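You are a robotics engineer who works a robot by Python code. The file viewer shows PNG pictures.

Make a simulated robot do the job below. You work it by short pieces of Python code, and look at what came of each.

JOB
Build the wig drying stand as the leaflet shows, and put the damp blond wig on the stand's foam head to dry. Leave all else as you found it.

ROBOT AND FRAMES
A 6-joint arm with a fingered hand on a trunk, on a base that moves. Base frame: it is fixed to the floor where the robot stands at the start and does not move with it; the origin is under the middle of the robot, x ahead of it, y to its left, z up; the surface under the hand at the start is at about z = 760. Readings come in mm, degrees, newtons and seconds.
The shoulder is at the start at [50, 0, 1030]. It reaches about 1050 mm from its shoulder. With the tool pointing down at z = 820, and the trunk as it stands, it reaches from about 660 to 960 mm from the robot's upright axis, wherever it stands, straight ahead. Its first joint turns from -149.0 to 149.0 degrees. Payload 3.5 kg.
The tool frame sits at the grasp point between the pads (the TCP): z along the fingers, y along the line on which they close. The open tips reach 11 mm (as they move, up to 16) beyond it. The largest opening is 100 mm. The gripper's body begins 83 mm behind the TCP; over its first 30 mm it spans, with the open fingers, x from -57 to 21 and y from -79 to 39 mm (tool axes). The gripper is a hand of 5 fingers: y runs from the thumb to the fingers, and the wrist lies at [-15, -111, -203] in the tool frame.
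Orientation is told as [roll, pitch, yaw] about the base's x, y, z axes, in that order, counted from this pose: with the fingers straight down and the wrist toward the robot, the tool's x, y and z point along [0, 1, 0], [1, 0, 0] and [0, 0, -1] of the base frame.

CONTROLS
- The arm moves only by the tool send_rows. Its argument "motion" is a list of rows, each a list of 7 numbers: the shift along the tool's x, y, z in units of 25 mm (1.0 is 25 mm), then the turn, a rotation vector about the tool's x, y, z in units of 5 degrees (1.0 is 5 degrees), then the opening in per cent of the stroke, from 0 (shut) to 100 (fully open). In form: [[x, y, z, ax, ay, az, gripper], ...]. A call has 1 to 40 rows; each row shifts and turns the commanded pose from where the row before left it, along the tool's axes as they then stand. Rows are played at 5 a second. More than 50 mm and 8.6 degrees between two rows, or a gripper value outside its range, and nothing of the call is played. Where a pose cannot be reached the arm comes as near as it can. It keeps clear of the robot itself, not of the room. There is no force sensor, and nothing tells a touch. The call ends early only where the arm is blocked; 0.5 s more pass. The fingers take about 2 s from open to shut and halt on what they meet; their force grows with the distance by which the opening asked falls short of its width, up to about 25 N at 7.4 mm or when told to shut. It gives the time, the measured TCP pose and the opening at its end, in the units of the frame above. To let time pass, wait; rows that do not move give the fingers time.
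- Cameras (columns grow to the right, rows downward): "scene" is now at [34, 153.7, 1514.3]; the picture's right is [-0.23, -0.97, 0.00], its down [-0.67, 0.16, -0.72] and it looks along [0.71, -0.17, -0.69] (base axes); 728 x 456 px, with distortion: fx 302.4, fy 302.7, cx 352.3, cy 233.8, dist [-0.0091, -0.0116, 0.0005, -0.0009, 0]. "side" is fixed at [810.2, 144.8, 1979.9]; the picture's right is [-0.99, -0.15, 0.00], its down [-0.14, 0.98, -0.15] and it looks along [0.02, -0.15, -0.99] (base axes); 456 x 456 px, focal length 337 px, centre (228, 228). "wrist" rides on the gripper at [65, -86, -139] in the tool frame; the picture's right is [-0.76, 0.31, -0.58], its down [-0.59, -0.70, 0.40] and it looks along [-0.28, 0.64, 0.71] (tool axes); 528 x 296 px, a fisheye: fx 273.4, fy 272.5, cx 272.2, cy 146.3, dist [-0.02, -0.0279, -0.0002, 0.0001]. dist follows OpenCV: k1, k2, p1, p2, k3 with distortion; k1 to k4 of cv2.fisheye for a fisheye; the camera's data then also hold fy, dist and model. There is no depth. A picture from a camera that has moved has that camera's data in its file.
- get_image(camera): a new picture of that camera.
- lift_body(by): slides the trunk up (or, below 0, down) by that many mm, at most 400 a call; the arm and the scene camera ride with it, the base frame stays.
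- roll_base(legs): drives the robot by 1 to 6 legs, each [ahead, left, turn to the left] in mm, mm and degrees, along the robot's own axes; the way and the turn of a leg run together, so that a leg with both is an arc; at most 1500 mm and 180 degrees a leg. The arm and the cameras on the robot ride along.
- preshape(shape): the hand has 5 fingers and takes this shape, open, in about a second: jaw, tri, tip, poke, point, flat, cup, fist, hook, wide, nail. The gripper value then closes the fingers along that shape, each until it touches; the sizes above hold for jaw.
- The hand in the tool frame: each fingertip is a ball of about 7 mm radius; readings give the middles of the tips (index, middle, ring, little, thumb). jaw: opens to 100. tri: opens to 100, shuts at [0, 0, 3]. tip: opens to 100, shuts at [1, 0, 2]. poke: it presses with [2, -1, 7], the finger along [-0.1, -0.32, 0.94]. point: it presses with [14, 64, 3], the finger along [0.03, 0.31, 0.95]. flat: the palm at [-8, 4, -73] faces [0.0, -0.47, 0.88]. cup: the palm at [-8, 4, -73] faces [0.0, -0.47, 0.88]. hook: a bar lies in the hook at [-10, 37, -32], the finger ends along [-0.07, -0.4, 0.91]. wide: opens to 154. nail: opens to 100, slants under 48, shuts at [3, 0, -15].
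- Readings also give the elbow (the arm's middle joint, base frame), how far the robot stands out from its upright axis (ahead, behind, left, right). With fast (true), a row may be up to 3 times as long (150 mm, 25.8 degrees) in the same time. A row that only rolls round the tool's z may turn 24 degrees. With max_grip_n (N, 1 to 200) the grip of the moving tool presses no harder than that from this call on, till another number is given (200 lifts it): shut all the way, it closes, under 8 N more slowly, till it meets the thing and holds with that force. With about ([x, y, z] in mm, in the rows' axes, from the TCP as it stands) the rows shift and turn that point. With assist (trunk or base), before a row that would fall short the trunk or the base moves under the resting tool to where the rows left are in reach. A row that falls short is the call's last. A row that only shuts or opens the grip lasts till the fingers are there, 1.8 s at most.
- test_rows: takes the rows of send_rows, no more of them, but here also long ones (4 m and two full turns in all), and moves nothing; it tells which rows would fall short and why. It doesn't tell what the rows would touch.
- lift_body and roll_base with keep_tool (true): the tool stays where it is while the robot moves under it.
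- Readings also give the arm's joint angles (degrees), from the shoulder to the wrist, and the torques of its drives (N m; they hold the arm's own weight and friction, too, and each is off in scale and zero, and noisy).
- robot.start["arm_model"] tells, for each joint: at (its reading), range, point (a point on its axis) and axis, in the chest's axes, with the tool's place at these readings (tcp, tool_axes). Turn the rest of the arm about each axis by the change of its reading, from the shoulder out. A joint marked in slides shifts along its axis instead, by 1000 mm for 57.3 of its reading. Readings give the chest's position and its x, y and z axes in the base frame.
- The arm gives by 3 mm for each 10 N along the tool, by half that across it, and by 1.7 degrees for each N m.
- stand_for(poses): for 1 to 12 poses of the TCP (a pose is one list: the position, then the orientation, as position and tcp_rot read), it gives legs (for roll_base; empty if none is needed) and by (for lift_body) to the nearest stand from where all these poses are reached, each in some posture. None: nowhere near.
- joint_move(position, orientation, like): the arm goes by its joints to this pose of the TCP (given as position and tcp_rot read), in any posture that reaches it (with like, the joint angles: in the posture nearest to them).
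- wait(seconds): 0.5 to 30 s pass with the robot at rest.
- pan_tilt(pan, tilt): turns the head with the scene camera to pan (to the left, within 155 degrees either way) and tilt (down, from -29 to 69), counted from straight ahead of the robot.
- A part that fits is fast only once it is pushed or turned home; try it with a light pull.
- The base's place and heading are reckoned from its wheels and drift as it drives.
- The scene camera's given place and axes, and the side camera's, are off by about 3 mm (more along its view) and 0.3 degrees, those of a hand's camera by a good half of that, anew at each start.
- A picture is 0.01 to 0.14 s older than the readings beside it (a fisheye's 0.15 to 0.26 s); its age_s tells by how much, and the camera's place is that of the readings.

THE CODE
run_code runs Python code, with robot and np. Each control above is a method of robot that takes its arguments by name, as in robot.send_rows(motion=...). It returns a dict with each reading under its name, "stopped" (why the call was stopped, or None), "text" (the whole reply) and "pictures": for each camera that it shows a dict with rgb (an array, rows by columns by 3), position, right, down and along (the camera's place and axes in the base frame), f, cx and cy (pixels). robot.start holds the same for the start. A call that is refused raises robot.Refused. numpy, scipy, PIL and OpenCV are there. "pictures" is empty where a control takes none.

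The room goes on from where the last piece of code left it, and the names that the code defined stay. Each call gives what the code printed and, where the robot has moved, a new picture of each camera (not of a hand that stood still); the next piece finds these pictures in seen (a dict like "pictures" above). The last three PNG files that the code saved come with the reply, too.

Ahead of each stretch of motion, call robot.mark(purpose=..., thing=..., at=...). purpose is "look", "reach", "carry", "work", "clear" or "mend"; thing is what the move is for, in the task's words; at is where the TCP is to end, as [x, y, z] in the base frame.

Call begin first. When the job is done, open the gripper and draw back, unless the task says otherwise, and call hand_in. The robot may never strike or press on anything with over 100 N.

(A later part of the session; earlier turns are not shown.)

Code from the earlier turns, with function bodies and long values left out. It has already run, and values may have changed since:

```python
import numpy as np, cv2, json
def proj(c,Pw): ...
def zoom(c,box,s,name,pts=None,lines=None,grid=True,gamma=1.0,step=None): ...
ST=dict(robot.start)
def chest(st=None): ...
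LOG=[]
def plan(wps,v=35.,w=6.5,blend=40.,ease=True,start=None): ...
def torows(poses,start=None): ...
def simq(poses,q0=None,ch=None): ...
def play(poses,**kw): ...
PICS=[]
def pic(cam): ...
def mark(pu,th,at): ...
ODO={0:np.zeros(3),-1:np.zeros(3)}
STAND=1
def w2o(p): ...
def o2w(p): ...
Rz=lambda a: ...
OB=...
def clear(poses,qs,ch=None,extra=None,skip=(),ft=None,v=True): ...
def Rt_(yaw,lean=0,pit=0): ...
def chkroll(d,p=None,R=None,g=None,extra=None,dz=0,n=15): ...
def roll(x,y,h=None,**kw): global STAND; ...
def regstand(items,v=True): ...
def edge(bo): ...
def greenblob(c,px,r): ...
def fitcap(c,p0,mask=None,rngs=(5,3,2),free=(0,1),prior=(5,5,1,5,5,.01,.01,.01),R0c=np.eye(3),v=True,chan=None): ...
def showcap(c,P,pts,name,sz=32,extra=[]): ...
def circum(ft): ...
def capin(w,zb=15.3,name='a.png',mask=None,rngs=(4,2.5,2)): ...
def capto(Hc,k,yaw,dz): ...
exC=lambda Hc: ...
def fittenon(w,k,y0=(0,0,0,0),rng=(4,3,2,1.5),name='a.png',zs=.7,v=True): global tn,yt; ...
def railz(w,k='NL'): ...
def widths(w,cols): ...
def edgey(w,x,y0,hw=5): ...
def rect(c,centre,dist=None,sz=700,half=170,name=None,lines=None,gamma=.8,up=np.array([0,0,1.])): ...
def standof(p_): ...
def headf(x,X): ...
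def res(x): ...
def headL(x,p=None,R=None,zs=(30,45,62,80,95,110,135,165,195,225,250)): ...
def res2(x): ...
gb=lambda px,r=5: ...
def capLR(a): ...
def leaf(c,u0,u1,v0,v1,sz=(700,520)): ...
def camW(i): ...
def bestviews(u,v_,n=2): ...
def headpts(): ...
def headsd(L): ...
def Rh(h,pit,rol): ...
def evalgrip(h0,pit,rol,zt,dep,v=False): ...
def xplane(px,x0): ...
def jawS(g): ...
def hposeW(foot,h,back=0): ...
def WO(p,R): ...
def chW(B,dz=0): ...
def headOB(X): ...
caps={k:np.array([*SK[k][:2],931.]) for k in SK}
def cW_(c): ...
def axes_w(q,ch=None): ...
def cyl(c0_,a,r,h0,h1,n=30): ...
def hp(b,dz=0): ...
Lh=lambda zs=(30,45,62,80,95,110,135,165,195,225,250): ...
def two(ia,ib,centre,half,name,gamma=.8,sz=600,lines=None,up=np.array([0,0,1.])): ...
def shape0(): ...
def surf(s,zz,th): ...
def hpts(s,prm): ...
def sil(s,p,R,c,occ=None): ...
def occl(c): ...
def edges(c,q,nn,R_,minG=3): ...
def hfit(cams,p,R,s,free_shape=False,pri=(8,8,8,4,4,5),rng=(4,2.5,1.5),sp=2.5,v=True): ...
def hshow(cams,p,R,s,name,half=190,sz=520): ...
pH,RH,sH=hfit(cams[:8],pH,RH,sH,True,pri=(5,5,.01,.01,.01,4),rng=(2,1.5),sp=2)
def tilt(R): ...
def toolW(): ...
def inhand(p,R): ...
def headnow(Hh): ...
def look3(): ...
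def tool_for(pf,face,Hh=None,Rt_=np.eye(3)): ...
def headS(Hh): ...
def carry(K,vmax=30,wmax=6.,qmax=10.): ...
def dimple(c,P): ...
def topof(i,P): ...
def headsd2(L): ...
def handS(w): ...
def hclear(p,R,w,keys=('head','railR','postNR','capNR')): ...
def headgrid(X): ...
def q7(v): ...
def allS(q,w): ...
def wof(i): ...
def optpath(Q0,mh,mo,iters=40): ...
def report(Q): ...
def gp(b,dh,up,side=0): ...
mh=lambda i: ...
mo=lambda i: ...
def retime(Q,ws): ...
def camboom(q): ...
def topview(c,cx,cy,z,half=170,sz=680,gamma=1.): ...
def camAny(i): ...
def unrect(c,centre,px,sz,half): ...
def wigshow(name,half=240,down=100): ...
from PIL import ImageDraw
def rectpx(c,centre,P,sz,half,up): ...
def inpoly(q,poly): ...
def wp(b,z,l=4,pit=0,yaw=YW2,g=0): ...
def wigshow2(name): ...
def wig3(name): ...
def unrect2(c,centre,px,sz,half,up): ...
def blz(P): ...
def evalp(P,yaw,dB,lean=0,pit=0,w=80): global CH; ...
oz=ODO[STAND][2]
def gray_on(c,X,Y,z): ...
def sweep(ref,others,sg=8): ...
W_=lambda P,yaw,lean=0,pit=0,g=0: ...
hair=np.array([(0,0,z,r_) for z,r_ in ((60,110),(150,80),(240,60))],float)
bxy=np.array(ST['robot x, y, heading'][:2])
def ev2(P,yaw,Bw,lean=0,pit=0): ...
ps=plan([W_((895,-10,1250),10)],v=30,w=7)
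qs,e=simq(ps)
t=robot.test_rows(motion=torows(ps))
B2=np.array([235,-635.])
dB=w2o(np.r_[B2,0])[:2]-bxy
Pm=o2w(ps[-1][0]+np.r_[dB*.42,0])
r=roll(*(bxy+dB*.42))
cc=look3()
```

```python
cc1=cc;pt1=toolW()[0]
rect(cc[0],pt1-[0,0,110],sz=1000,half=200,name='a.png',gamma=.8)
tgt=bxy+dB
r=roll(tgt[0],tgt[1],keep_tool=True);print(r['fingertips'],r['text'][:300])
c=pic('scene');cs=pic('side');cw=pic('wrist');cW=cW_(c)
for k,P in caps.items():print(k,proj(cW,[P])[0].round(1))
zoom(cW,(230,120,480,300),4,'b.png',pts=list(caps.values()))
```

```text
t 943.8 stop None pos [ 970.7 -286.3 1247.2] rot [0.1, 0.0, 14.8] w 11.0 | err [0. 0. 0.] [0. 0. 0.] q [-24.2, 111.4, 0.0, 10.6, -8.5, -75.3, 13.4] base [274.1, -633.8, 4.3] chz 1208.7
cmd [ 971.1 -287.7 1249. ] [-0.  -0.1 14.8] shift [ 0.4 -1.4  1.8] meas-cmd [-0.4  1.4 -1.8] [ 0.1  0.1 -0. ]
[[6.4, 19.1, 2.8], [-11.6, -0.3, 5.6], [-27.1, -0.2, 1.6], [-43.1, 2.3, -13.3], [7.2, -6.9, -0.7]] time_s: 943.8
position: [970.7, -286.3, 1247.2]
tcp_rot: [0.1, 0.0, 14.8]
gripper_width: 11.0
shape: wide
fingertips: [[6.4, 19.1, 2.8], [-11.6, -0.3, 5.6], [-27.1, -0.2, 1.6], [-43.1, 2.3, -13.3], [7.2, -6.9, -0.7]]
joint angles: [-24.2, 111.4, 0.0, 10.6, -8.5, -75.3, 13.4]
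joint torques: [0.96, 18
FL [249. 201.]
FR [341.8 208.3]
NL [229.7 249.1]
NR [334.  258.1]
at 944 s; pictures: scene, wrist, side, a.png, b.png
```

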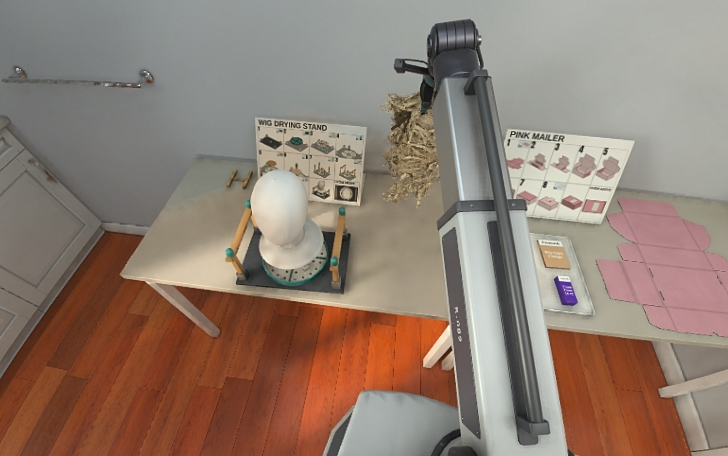

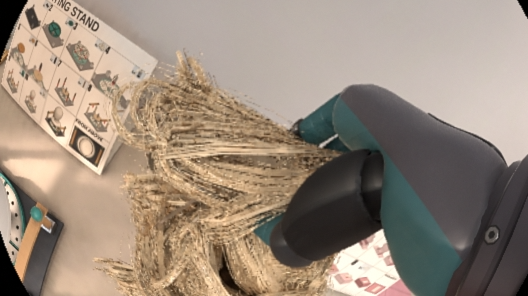

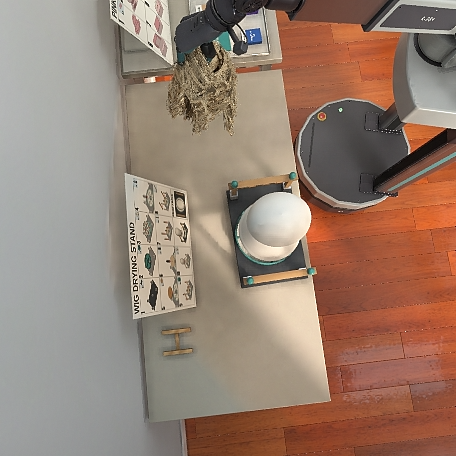

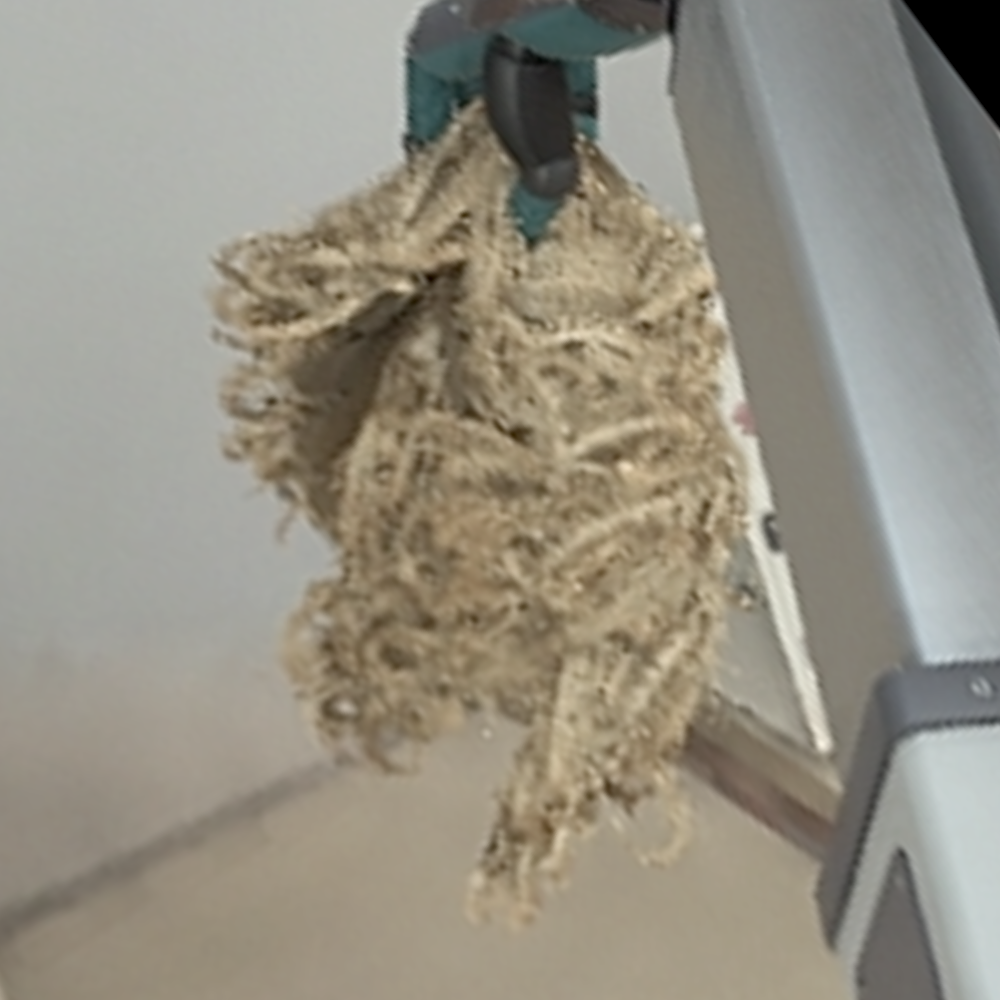

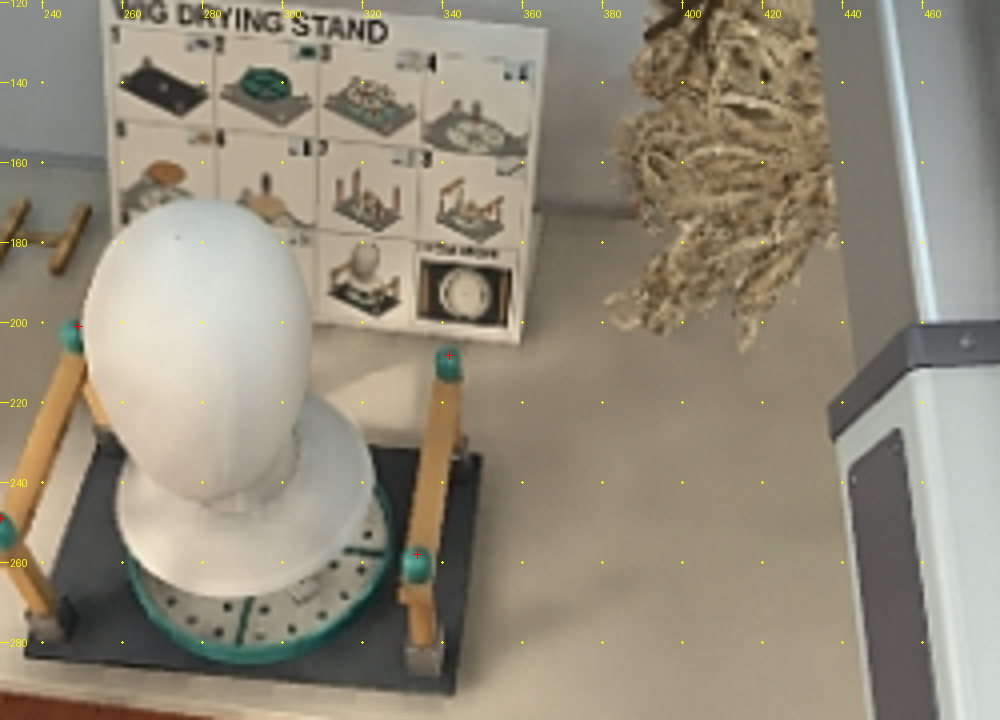

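```python
items=[(c,caps[k],greenblob(c,proj(cW,[caps[k]])[0]+[-.5,2.3],5)) for k in ('FL','FR','NL','NR')]
ODO[STAND]=regstand(items);oz=ODO[STAND][2];CH=chest();bxy=np.array(ST['robot x, y, heading'][:2]);print(STAND,o2w(np.r_[bxy,0]))
cc=[cW_(x) for x in (c,cs,cw)]
for f0 in (190,205):
    p_,R_,_=hfit(cc[:2],np.array([694.2,-34.5,867.8]),Rz(f0),sH,pri=(5,5,2,2,2,15),rng=(3,2,1.5,1.5));print(p_.round(1),tilt(R_))
hshow(cc[:2],p_,R_,sH,'a.png');wigshow('b.png',down=110);print(toolW()[0])
```

```text
odo [8.36, -32.78, -4.43] [ 0.4  0.  -0.3 -0.  -0.3 -0.1  0.2  0. ]
11 [ 234.8 -631.8    0. ]
hfit [ 1.1 -0.8 -1.4 -0.   0.   8. ] sd [0.3 0.3 0.4 0.1 0.1 0.9] [94, 84] med 1.11
[695.3 -35.3 866.4] (array([0., 0.]), np.float64(-162.0))
hfit [ 1.4 -0.6 -1.4  0.1 -0.1 -4.2] sd [0.3 0.3 0.4 0.1 0.1 0.8] [97, 87] med 1.09
[695.6 -35.1 866.4] (array([-0.1, -0.1]), np.float64(-159.2))
[ 956.1 -339.1 1247.2]
at 944 s; pictures: a.png, b.png
```

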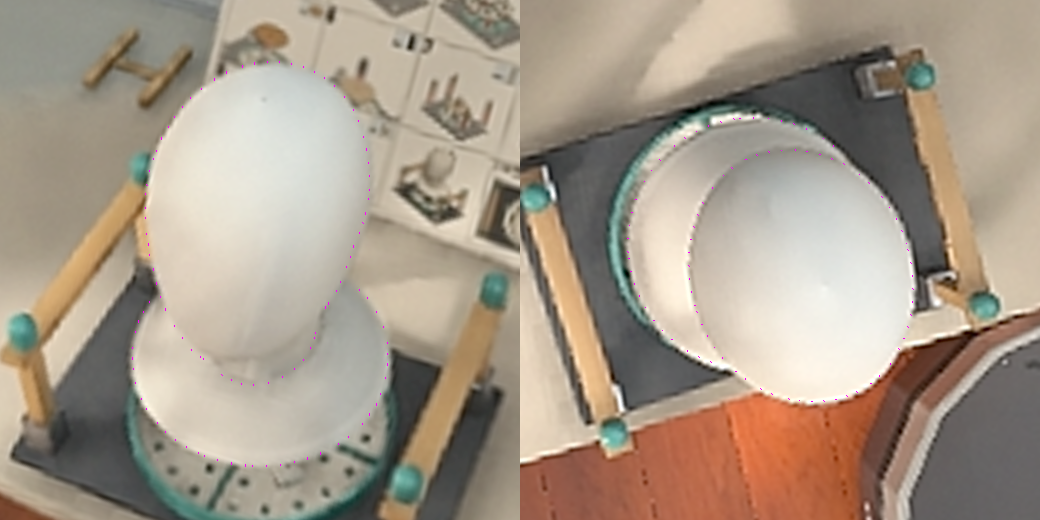

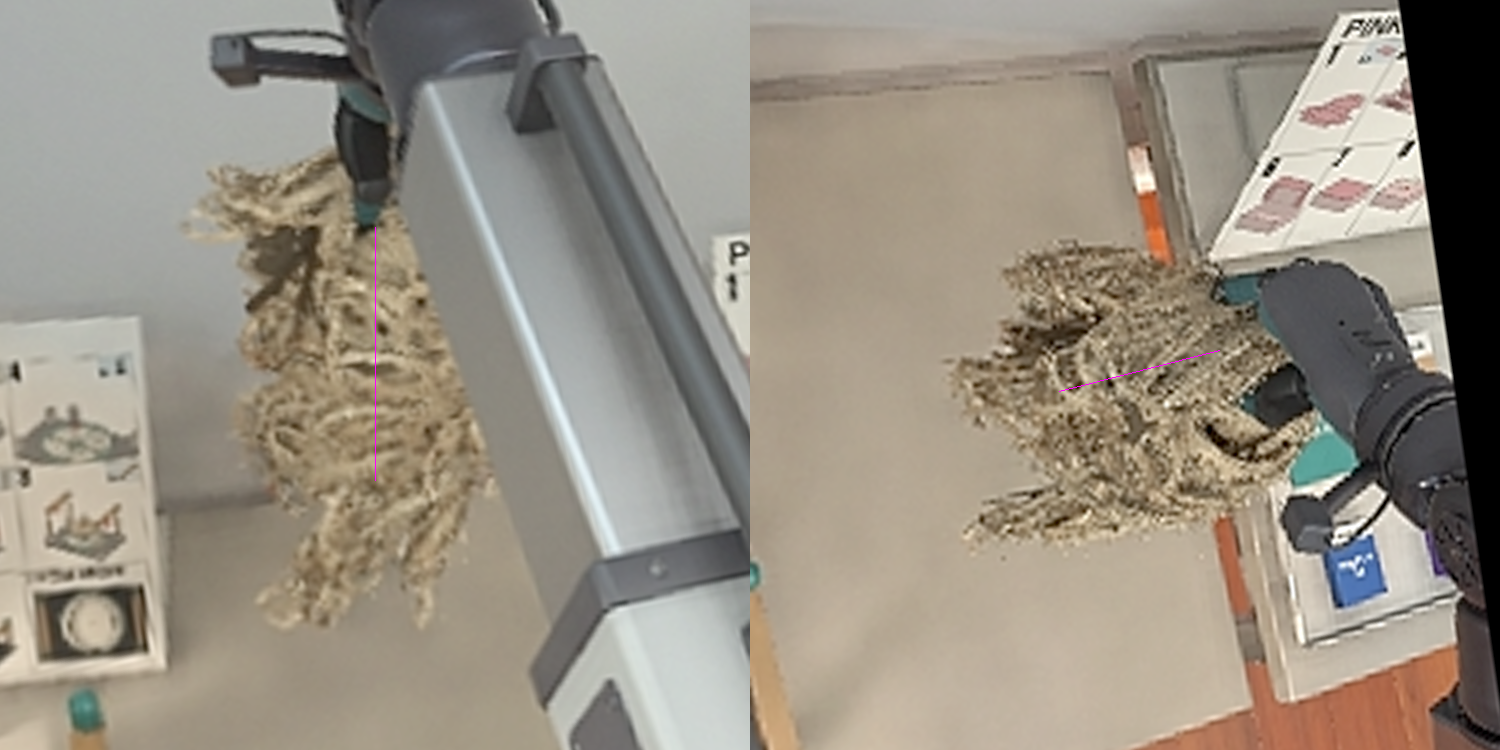

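```python
import inspect
cc=look3()
from PIL import Image
for n,c in zip(['scene','side','wrist'],cc):
    print(n, list(c.keys()))
```

```text
scene ['position', 'right', 'down', 'along', 'f', 'cx', 'cy', 'fy', 'dist', 'model', 'age_s', 'rgb', 'st', 'cam']
side ['position', 'right', 'down', 'along', 'f', 'cx', 'cy', 'age_s', 'rgb', 'st', 'cam']
wrist ['position', 'right', 'down', 'along', 'f', 'cx', 'cy', 'fy', 'dist', 'model', 'age_s', 'rgb', 'st', 'cam']
at 947 s; pictures: none, as the robot has not moved
```

```python
W=Image.new('RGB',(1456+912,912))
W.paste(Image.fromarray(cc[0]['rgb']).resize((1456,912),Image.BICUBIC),(0,0))
W.paste(Image.fromarray(cc[1]['rgb']).resize((912,912),Image.BICUBIC),(1456,0))
W.save('a.png')
wigshow('b.png',half=240,down=120)
Image.fromarray(cc[2]['rgb']).resize((1056,592),Image.BICUBIC).save('c.png')
print(toolW())
```

```text
(array([ 956.1, -339.1, 1247.2]), array([[-0.2,  1. , -0. ],
       [ 1. ,  0.2,  0. ],
       [ 0. ,  0. , -1. ]]))
at 947 s; pictures: b.png, c.png
```

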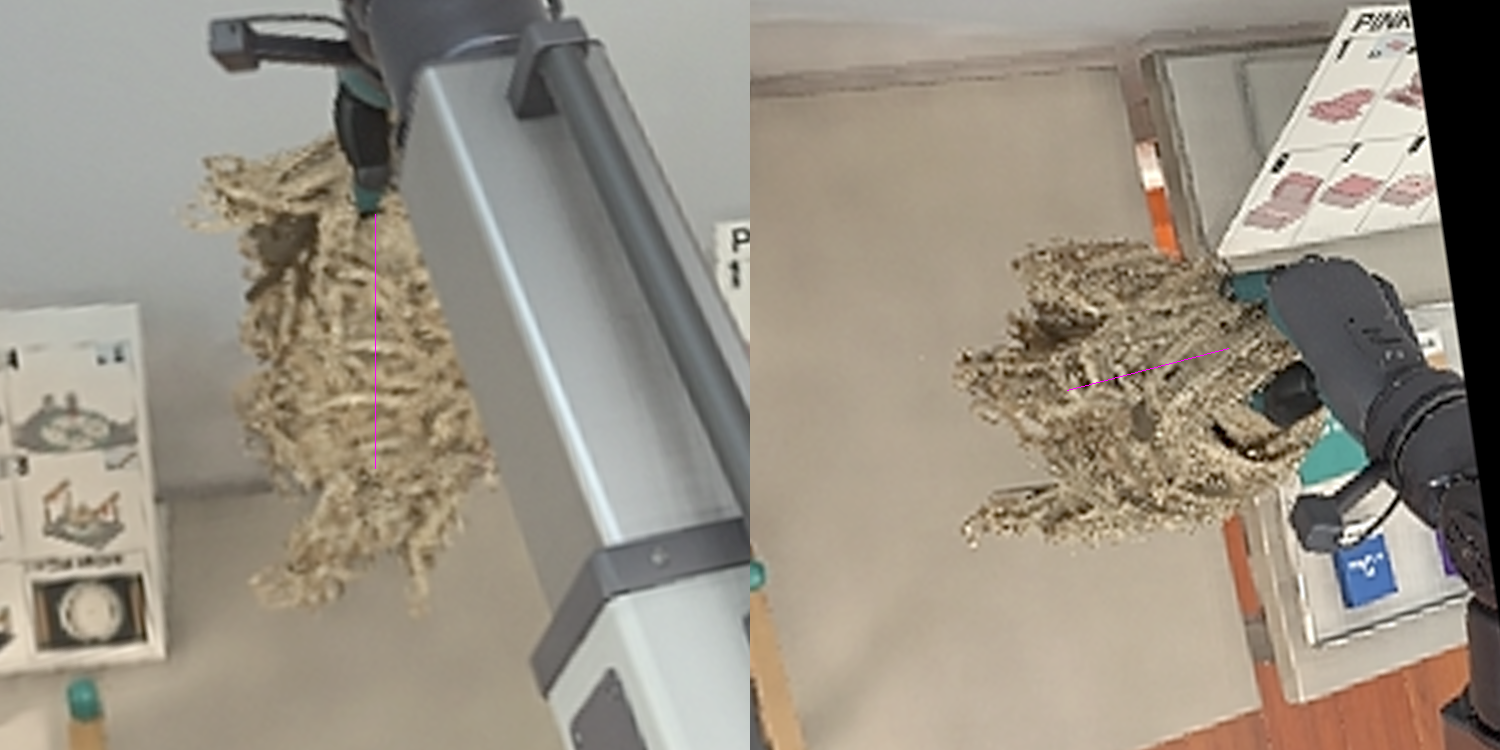

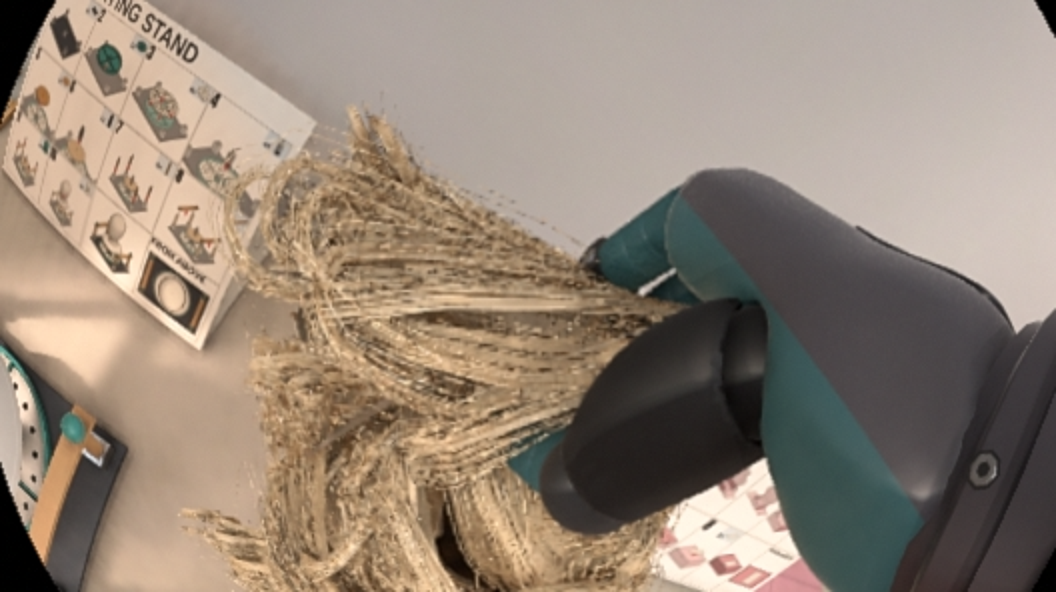

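View a.png

```text
The path a.png is not an absolute path, it should start with `/`. Maybe you meant /a.png?
```

```python
import os
print(os.getcwd())
W=Image.new('RGB',(1092+684,684))
W.paste(Image.fromarray(cc[0]['rgb']).resize((1092,684),Image.BICUBIC),(0,0))
W.paste(Image.fromarray(cc[1]['rgb']).resize((684,684),Image.BICUBIC),(1092,0))
W.save('a2.png')
print(len(PICS), type(PICS))
```

```text
/workdir/runs/start0
454 <class 'list'>
at 947 s; pictures: a2.png
```

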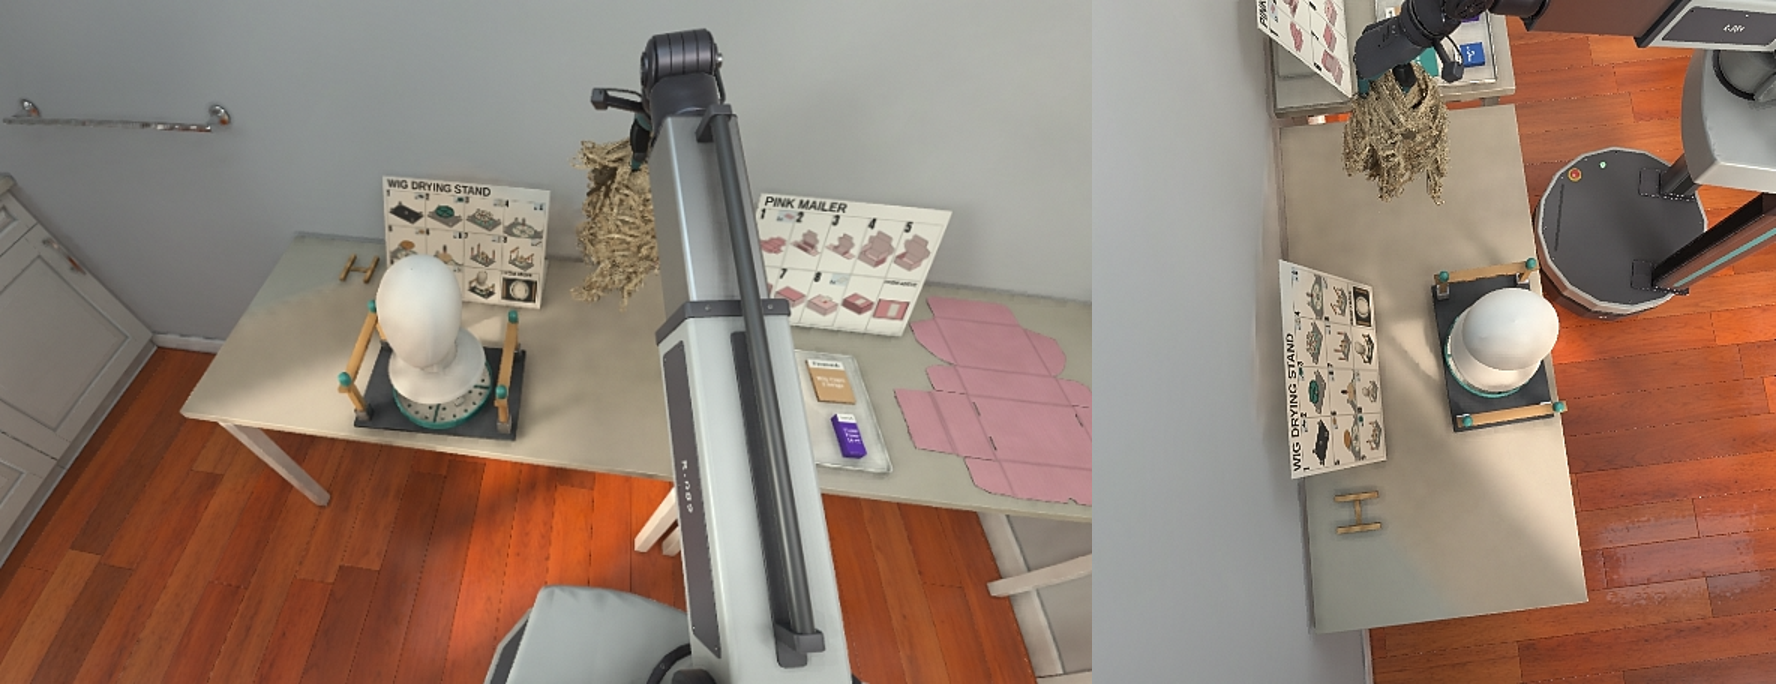

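```python
print(type(PICS[-1]))
p=PICS[-1]
print(p.keys() if isinstance(p,dict) else [type(x) for x in p])
for i in range(330,len(PICS)):
    p=PICS[i]
    if isinstance(p,dict):
        print(i,p.get('cam'),p.get('st'),np.round(p['position']).astype(int).tolist(),end=' | ')
print()
print(type(LOG),len(LOG)); print(LOG[-1] if len(str(LOG[-1]))<1500 else str(LOG[-1])[:1500])
```

```text
,
        [138,  88,  74]]], shape=(456, 456, 3), dtype=uint8)}}, 'arm_model': {'at': [-43.93, 107.1, 0.0, 9.0, -25.09, -79.65, 42.39], 'range': [[-147.0, 147.0], [38.0, 138.0], [0.0, 0.0], [0.0, 19.0], [-164.0, 164.0], [-115.0, 115.0], [-172.0, 172.0]], 'point': [[50.8, -1.4, -129.7], [50.9, -1.6, 0.3], [298.8, 236.9, 106.3], [420.7, 354.3, 158.4], [420.7, 354.3, 158.4], [489.6, 420.6, 187.9], [528.7, 420.7, 135.9]], 'axis': [[-0.0008, 0.0016, -1.0], [0.6938, -0.7201, -0.0017], [0.0, 0.0, 0.0], [0.6886, 0.6627, 0.2945], [0.6886, 0.6627, 0.2945], [0.5389, -0.7393, 0.4037], [0.6011, 0.0017, -0.7992]], 'slides': [False, False, False, True, False, False, False], 'tcp': [600.6, 436.0, -15.1], 'tool_axes': [[-0.0001, 1.0, 0.0021], [1.0, 0.0001, -0.0009], [-0.0009, 0.0021, -1.0]]}, "joints allow a turn about the tool's z of": [110.0, -30.0], 'out of reach, approached as far as the arm can': "row 18 (row 18: the arm would meet the robot's body; short by 0.0 mm and 7.0 degrees)", 'stopped in row 4': 'the arm was blocked; the commanded pose is now the measured one'} [810, 145, 1980] | 453 wrist {'stopped': None, 'text': 'time_s: 943.8\nposition: [970.7, -286.3, 1247.2]\ntcp_rot: [0.1, 0.0, 14.8]\ngripper_width: 11.0\nshape: wide\nfingertips: [[6.4, 19.1, 2.8], [-11.6, -0.3, 5.6], [-27.1, -0.2, 1.6], [-43.1, 2.3, -13.3], [7.2, -6.9, -0.7]]\njoint angles: [-24.2, 111.4, 0.0, 10.6, -8.5, -75.3, 13.4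]\njoint torques: [0.96, 18.53, -0.81, 8.53, -0.07, 1.02, -0.06]\nelbow: [788.1, -377.3, 1413.1]\ntrunk travel left (down, up): [-704.0, 6.0]\nrobot x, y, heading: [274.1, -633.8, 4.3]\nstands out: [766.0, 340.0, 356.0, 312.0]\nchest position: [273.4, -631.9, 1208.7]\nchest axes: [[0.9969, 0.0785, 0.0005], [-0.0785, 0.9969, -0.0014], [-0.0006, 0.0014, 1.0]]\nhead pan, tilt: [21.9, 53.9]', 'time_s': 943.8, 'position': [970.7, -286.3, 1247.2], 'tcp_rot': [0.1, 0.0, 14.8], 'gripper_width': 11.0, 'shape': 'wide', 'fingertips': [[6.4, 19.1, 2.8], [-11.6, -0.3, 5.6], [-27.1, -0.2, 1.6], [-43.1, 2.3, -13.3], [7.2, -6.9, -0.7]], 'joint angles': [-24.2, 111.4, 0.0, 10.6, -8.5, -75.3, 13.4], 'joint torques': [0.96, 18.53, -0.81, 8.53, -0.07, 1.02, -0.06], 'elbow': [788.1, -377.3, 1413.1], 'trunk travel left (down, up)': [-704.0, 6.0], 'robot x, y, heading': [274.1, -633.8, 4.3], 'stands out': [766.0, 340.0, 356.0, 312.0], 'chest position': [273.4, -631.9, 1208.7], 'chest axes': [[0.9969, 0.0785, 0.0005], [-0.0785, 0.9969, -0.0014], [-0.0006, 0.0014, 1.0]], 'head pan, tilt': [21.9, 53.9], 'pictures': {'scene': {'position': array([  34. ,  153.7, 1514.3]), 'right': array([-0.2, -1. ,  0. ]), 'down': array([-0.7,  0.2, -0.7]), 'along': array([ 0.7, -0.2, -0.7]), 'f': 302.4, 'cx': 352.3, 'cy': 233.8, 'fy': 302.7, 'dist': array([-0., -0.,  0., -0.,  0.]), 'model': 'radial', 'age_s': 0.052, 'rgb': array([[[138, 143, 143],
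        [138, 144, 143],
        [137, 142, 142],
        ...,
        [199, 201, 189],
        [199, 201, 189],
        [199, 200, 188]],

       [[138, 143, 143],
        [138, 143, 142],
        [137, 142, 142],
        ...,
        [198, 200, 189],
        [200, 200, 189],
        [199, 199, 188]],

       [[137, 142, 142],
        [137, 142, 141],
        [137, 142, 142],
        ...,
        [198, 199, 189],
        [198, 199, 189],
        [199, 199, 189]],

       ...,

       [[ 78,  40,  22],
        [ 79,  42,  25],
        [ 77,  40,  23],
        ...,
        [184,  90,  51],
        [183,  89,  50],
        [181,  87,  48]],

       [[ 77,  40,  23],
        [ 78,  41,  24],
        [ 76,  40,  23],
        ...,
        [186,  91,  51],
        [184,  89,  49],
        [184,  89,  49]],

       [[ 76,  39,  22],
        [ 78,  41,  24],
        [ 76,  40,  23],
        ...,
        [186,  91,  51],
        [186,  92,  51],
        [184,  90,  48]]], shape=(456, 728, 3), dtype=uint8)}, 'wrist': {'position': array([ 511.8,  505.5, 1151.8]), 'right': array([ 0.3, -0.8,  0.6]), 'down': array([-0.7, -0.6, -0.4]), 'along': array([ 0.6, -0.3, -0.7]), 'f': 273.4, 'cx': 272.2, 'cy': 146.3, 'fy': 272.5, 'dist': array([-0., -0., -0.,  0.]), 'model': 'fisheye', 'age_s': 0.188, 'rgb': array([[[0, 0, 0],
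        [0, 0, 0],
        [0, 0, 0],
        ...,
        [0, 0, 0],
        [0, 0, 0],
        [0, 0, 0]],

       [[1, 0, 0],
        [0, 0, 0],
        [0, 0, 0],
        ...,
        [0, 0, 0],
        [0, 0, 0],
        [1, 1, 0]],

       [[1, 0, 0],
        [1, 1, 0],
        [0, 0, 0],
        ...,
        [0, 0, 0],
        [0, 0, 0],
        [0, 0, 0]],

       ...,

       [[0, 2, 2],
        [0, 1, 1],
        [1, 1, 1],
        ...,
        [0, 0, 0],
        [0, 0, 0],
        [1, 1, 0]],

       [[0, 1, 1],
        [0, 1, 1],
        [0, 1, 1],
        ...,
        [0, 1, 1],
        [0, 0, 0],
        [0, 1, 0]],

       [[0, 1, 2],
        [0, 1, 1],
        [0, 0, 0],
        ...,
        [0, 0, 1],
        [0, 1, 2],
        [0, 1, 1]]], shape=(296, 528, 3), dtype=uint8)}, 'side': {'position': array([ 810.2,  144.8, 1979.9]), 'right': array([-1. , -0.1,  0. ]), 'down': array([-0.1,  1. , -0.2]), 'along': array([ 0. , -0.1, -1. ]), 'f': 336.8, 'cx': 228.0, 'cy': 228.0, 'age_s': 0.09, 'rgb': array([[[189, 189, 183],
        [188, 188, 183],
        [187, 189, 184],
        ...,
        [121,  54,  23],
        [117,  51,  22],
        [111,  46,  18]],

       [[188, 189, 184],
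        [188, 189, 184],
        [187, 187, 183],
        ...,
        [120,  52,  23],
        [117,  50,  21],
        [114,  48,  20]],

       [[189, 190, 185],
        [189, 189, 185],
        [189, 189, 184],
        ...,
        [121,  51,  24],
        [119,  51,  24],
        [115,  50,  22]],

       ...,

       [[153, 156, 157],
        [153, 157, 158],
        [152, 156, 157],
        ...,
        [140,  88,  73],
        [139,  87,  72],
        [141,  88,  73]],

       [[153, 156, 157],
        [152, 156, 157],
        [152, 157, 158],
        ...,
        [139,  89,  75],
        [138,  88,  74],
        [139,  88,  74]],

       [[153, 156, 156],
        [152, 156, 156],
        [151, 155, 156],
        ...,
        [139,  88,  75],
        [139,  89,  75],
        [138,  88,  74]]], shape=(456, 456, 3), dtype=uint8)}}, 'arm_model': {'at': [-43.93, 107.1, 0.0, 9.0, -25.09, -79.65, 42.39], 'range': [[-147.0, 147.0], [38.0, 138.0], [0.0, 0.0], [0.0, 19.0], [-164.0, 164.0], [-115.0, 115.0], [-172.0, 172.0]], 'point': [[50.8, -1.4, -129.7], [50.9, -1.6, 0.3], [298.8, 236.9, 106.3], [420.7, 354.3, 158.4], [420.7, 354.3, 158.4], [489.6, 420.6, 187.9], [528.7, 420.7, 135.9]], 'axis': [[-0.0008, 0.0016, -1.0], [0.6938, -0.7201, -0.0017], [0.0, 0.0, 0.0], [0.6886, 0.6627, 0.2945], [0.6886, 0.6627, 0.2945], [0.5389, -0.7393, 0.4037], [0.6011, 0.0017, -0.7992]], 'slides': [False, False, False, True, False, False, False], 'tcp': [600.6, 436.0, -15.1], 'tool_axes': [[-0.0001, 1.0, 0.0021], [1.0, 0.0001, -0.0009], [-0.0009, 0.0021, -1.0]]}, "joints allow a turn about the tool's z of": [110.0, -30.0], 'out of reach, approached as far as the arm can': "row 18 (row 18: the arm would meet the robot's body; short by 0.0 mm and 7.0 degrees)", 'stopped in row 4': 'the arm was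 blocked; the commanded pose is now the measured one'} [870, -246, 1387] | 
<class 'list'> 492
{'stopped': None, 'time_s': 943.8, 'position': [970.7, -286.3, 1247.2], 'tcp_rot': [0.1, 0.0, 14.8], 'gripper_width': 11.0, 'shape': 'wide', 'fingertips': [[6.4, 19.1, 2.8], [-11.6, -0.3, 5.6], [-27.1, -0.2, 1.6], [-43.1, 2.3, -13.3], [7.2, -6.9, -0.7]], 'joint angles': [-24.2, 111.4, 0.0, 10.6, -8.5, -75.3, 13.4], 'joint torques': [0.96, 18.53, -0.81, 8.53, -0.07, 1.02, -0.06], 'elbow': [788.1, -377.3, 1413.1], 'trunk travel left (down, up)': [-704.0, 6.0], 'robot x, y, heading': [274.1, -633.8, 4.3], 'stands out': [766.0, 340.0, 356.0, 312.0], 'chest position': [273.4, -631.9, 1208.7], 'chest axes': [[0.9969, 0.0785, 0.0005], [-0.0785, 0.9969, -0.0014], [-0.0006, 0.0014, 1.0]], 'head pan, tilt': [21.9, 53.9]}
at 947 s; pictures: none, as the robot has not moved
```

```python
last=None
for i in range(385,len(PICS)):
    p=PICS[i];s=p['st']
    key=s['time_s']
    if key!=last:
        print();print(i,s['time_s'],np.round(s['position']).astype(int).tolist(),np.round(s['tcp_rot']).astype(int).tolist(),s['gripper_width'],end=' ')
    print(p['cam'][:2],end=' ');last=key
```

```text
385 853.4 [887, -278, 1060] [0, 0, 0] 16.7 si wr 
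387 861.4 [827, 44, 1304] [0, 0, 20] 16.7 sc si wr 
390 864.7 [728, 11, 1243] [0, 0, 11] 16.7 sc si wr 
393 867.7 [717, 8, 1195] [0, 0, 11] 16.7 sc si wr 
396 869.9 [662, -10, 1261] [0, 16, 10] 15.2 sc si wr 
399 872.0 [677, -6, 1206] [0, 12, 11] 13.0 sc si wr 
402 874.2 [688, -4, 1174] [0, 9, 11] 13.0 sc si wr 
405 875.3 [688, -4, 1174] [0, 9, 11] 69.5 sc si wr 
408 877.9 [688, -4, 1174] [0, 9, 11] 69.7 sc si wr 
411 881.1 [886, -93, 1074] [0, 0, -84] 79.2 sc si wr 
414 882.8 [878, 43, 1075] [0, 0, -84] 79.2 sc si wr 
417 884.4 [871, 53, 937] [0, 0, -80] 79.2 sc si wr 
420 886.4 [863, 43, 809] [-6, 0, -72] 64.7 wr 
421 891.3 [863, 43, 810] [-6, 0, -72] 0.0 sc si wr 
424 894.9 [869, 47, 864] [-6, 0, -72] 0.0 sc si wr 
427 898.0 [885, 21, 790] [0, -3, -76] 96.1 wr si 
429 901.6 [885, 20, 789] [0, -3, -76] 0.3 sc si wr 
432 903.6 [890, 32, 878] [0, -3, -76] 0.3 sc si wr 
435 907.0 [870, 25, 781] [0, 0, -76] 97.3 wr 
436 910.1 [871, 26, 781] [0, 0, -76] 73.8 sc si wr 
439 914.5 [872, 25, 782] [0, 0, -76] 11.3 sc si wr 
442 918.2 [882, 48, 1098] [0, 0, -76] 11.0 sc si wr 
445 930.4 [977, -293, 1250] [0, 0, 14] 11.0 sc si wr 
448 943.8 [971, -286, 1247] [0, 0, 15] 11.0 sc si wr sc si wr
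at 947 s; pictures: none, as the robot has not moved
```

```python
last=None
for i in range(355,386):
    p=PICS[i];s=p['st']
    key=s['time_s']
    if key!=last:
        print();print(i,s['time_s'],np.round(s['position']).astype(int).tolist(),np.round(s['tcp_rot']).astype(int).tolist(),s['gripper_width'],end=' ')
    print(p['cam'][:2],end=' ');last=key
print()
def sheet(idx,name,half=200,down=90,sz=450,cols=4):
    rows=(len(idx)+cols-1)//cols
    W=Image.new('RGB',(cols*sz,rows*sz))
    for j,i in enumerate(idx):
        p=PICS[i];pt=np.array(p['st']['position'])
        if p['cam']=='wrist':
            im=Image.fromarray(p['rgb']).resize((sz,sz*296//528))
        else:
            c=p
            if p['cam']=='side':
                c=cW_(p);pt=o2w(pt)
            im=rect(c,pt-[0,0,down],sz=sz,half=half,up=np.array([1.,0,0]) if p['cam']=='side' else np.array([0,0,1.]))
        ImageDraw.Draw(im).text((4,4),f"{i} t={p['st']['time_s']}",fill=(255,255,0))
        W.paste(im,((j%cols)*sz,(j//cols)*sz))
    W.save(name)
sheet([387,390,393,396,399,402,405,408],'a.png')
```

```text
355 828.3 [697, -11, 927] [84, -12, -10] 92.0 si wr 
357 829.5 [697, -10, 939] [83, -12, -10] 92.2 sc si wr 
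360 831.1 [695, -9, 1015] [83, -12, -10] 94.3 sc si wr 
363 833.9 [697, -10, 922] [83, -13, -10] 96.8 sc si wr 
366 835.1 [698, -9, 931] [83, -12, -10] 95.3 sc si wr 
369 837.4 [697, -8, 926] [83, -12, -10] 124.9 sc si wr 
372 839.6 [658, -47, 968] [103, -6, -18] 124.7 sc si wr 
375 844.9 [869, -302, 960] [0, 0, 2] 100.6 sc si wr 
378 846.9 [878, -250, 823] [0, 0, 0] 70.9 sc si wr 
381 849.2 [878, -250, 823] [0, 0, 0] 20.5 sc si wr 
384 853.4 [887, -278, 1060] [0, 0, 0] 16.7 sc si 
at 947 s; pictures: a.png
```

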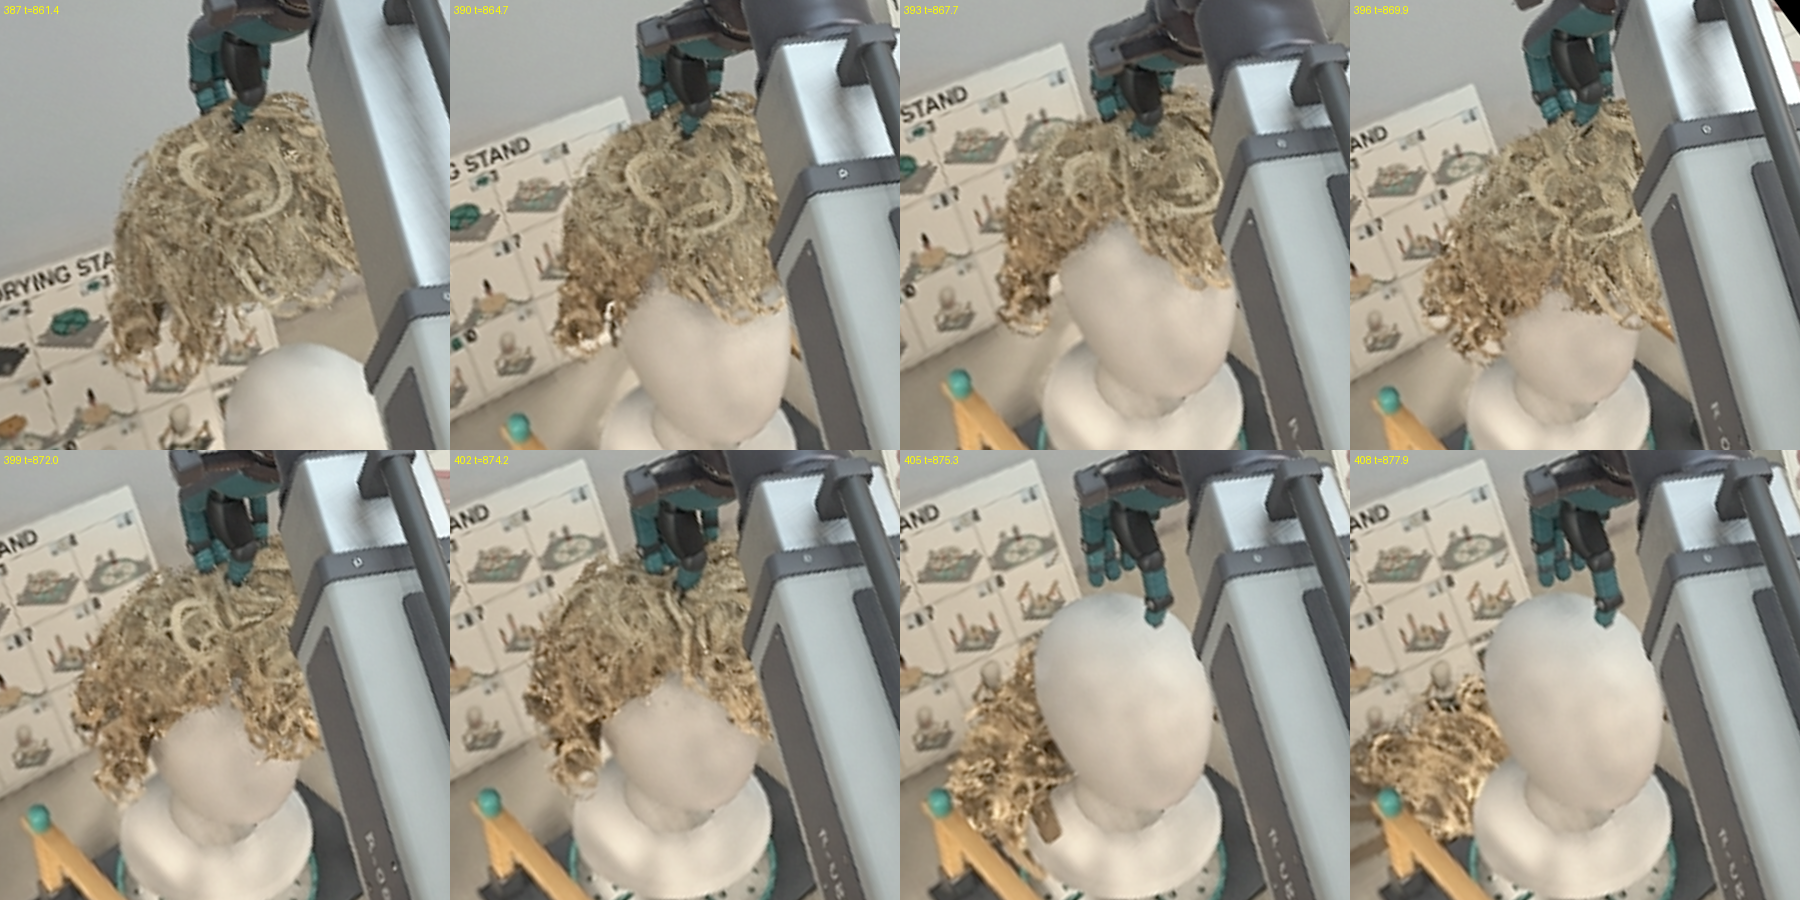

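```python
sheet([375,378,381,384,376,379,382,385,388,391,394,403],'a.png')
sheet([377,380,383,386,389,392,395,404,438,441,444,447],'b.png',sz=600,cols=3)
sheet([439,442,445,448,440,443,446,449],'c.png',half=240,down=120)
```

```text
at 947 s; pictures: a.png, c.png
```

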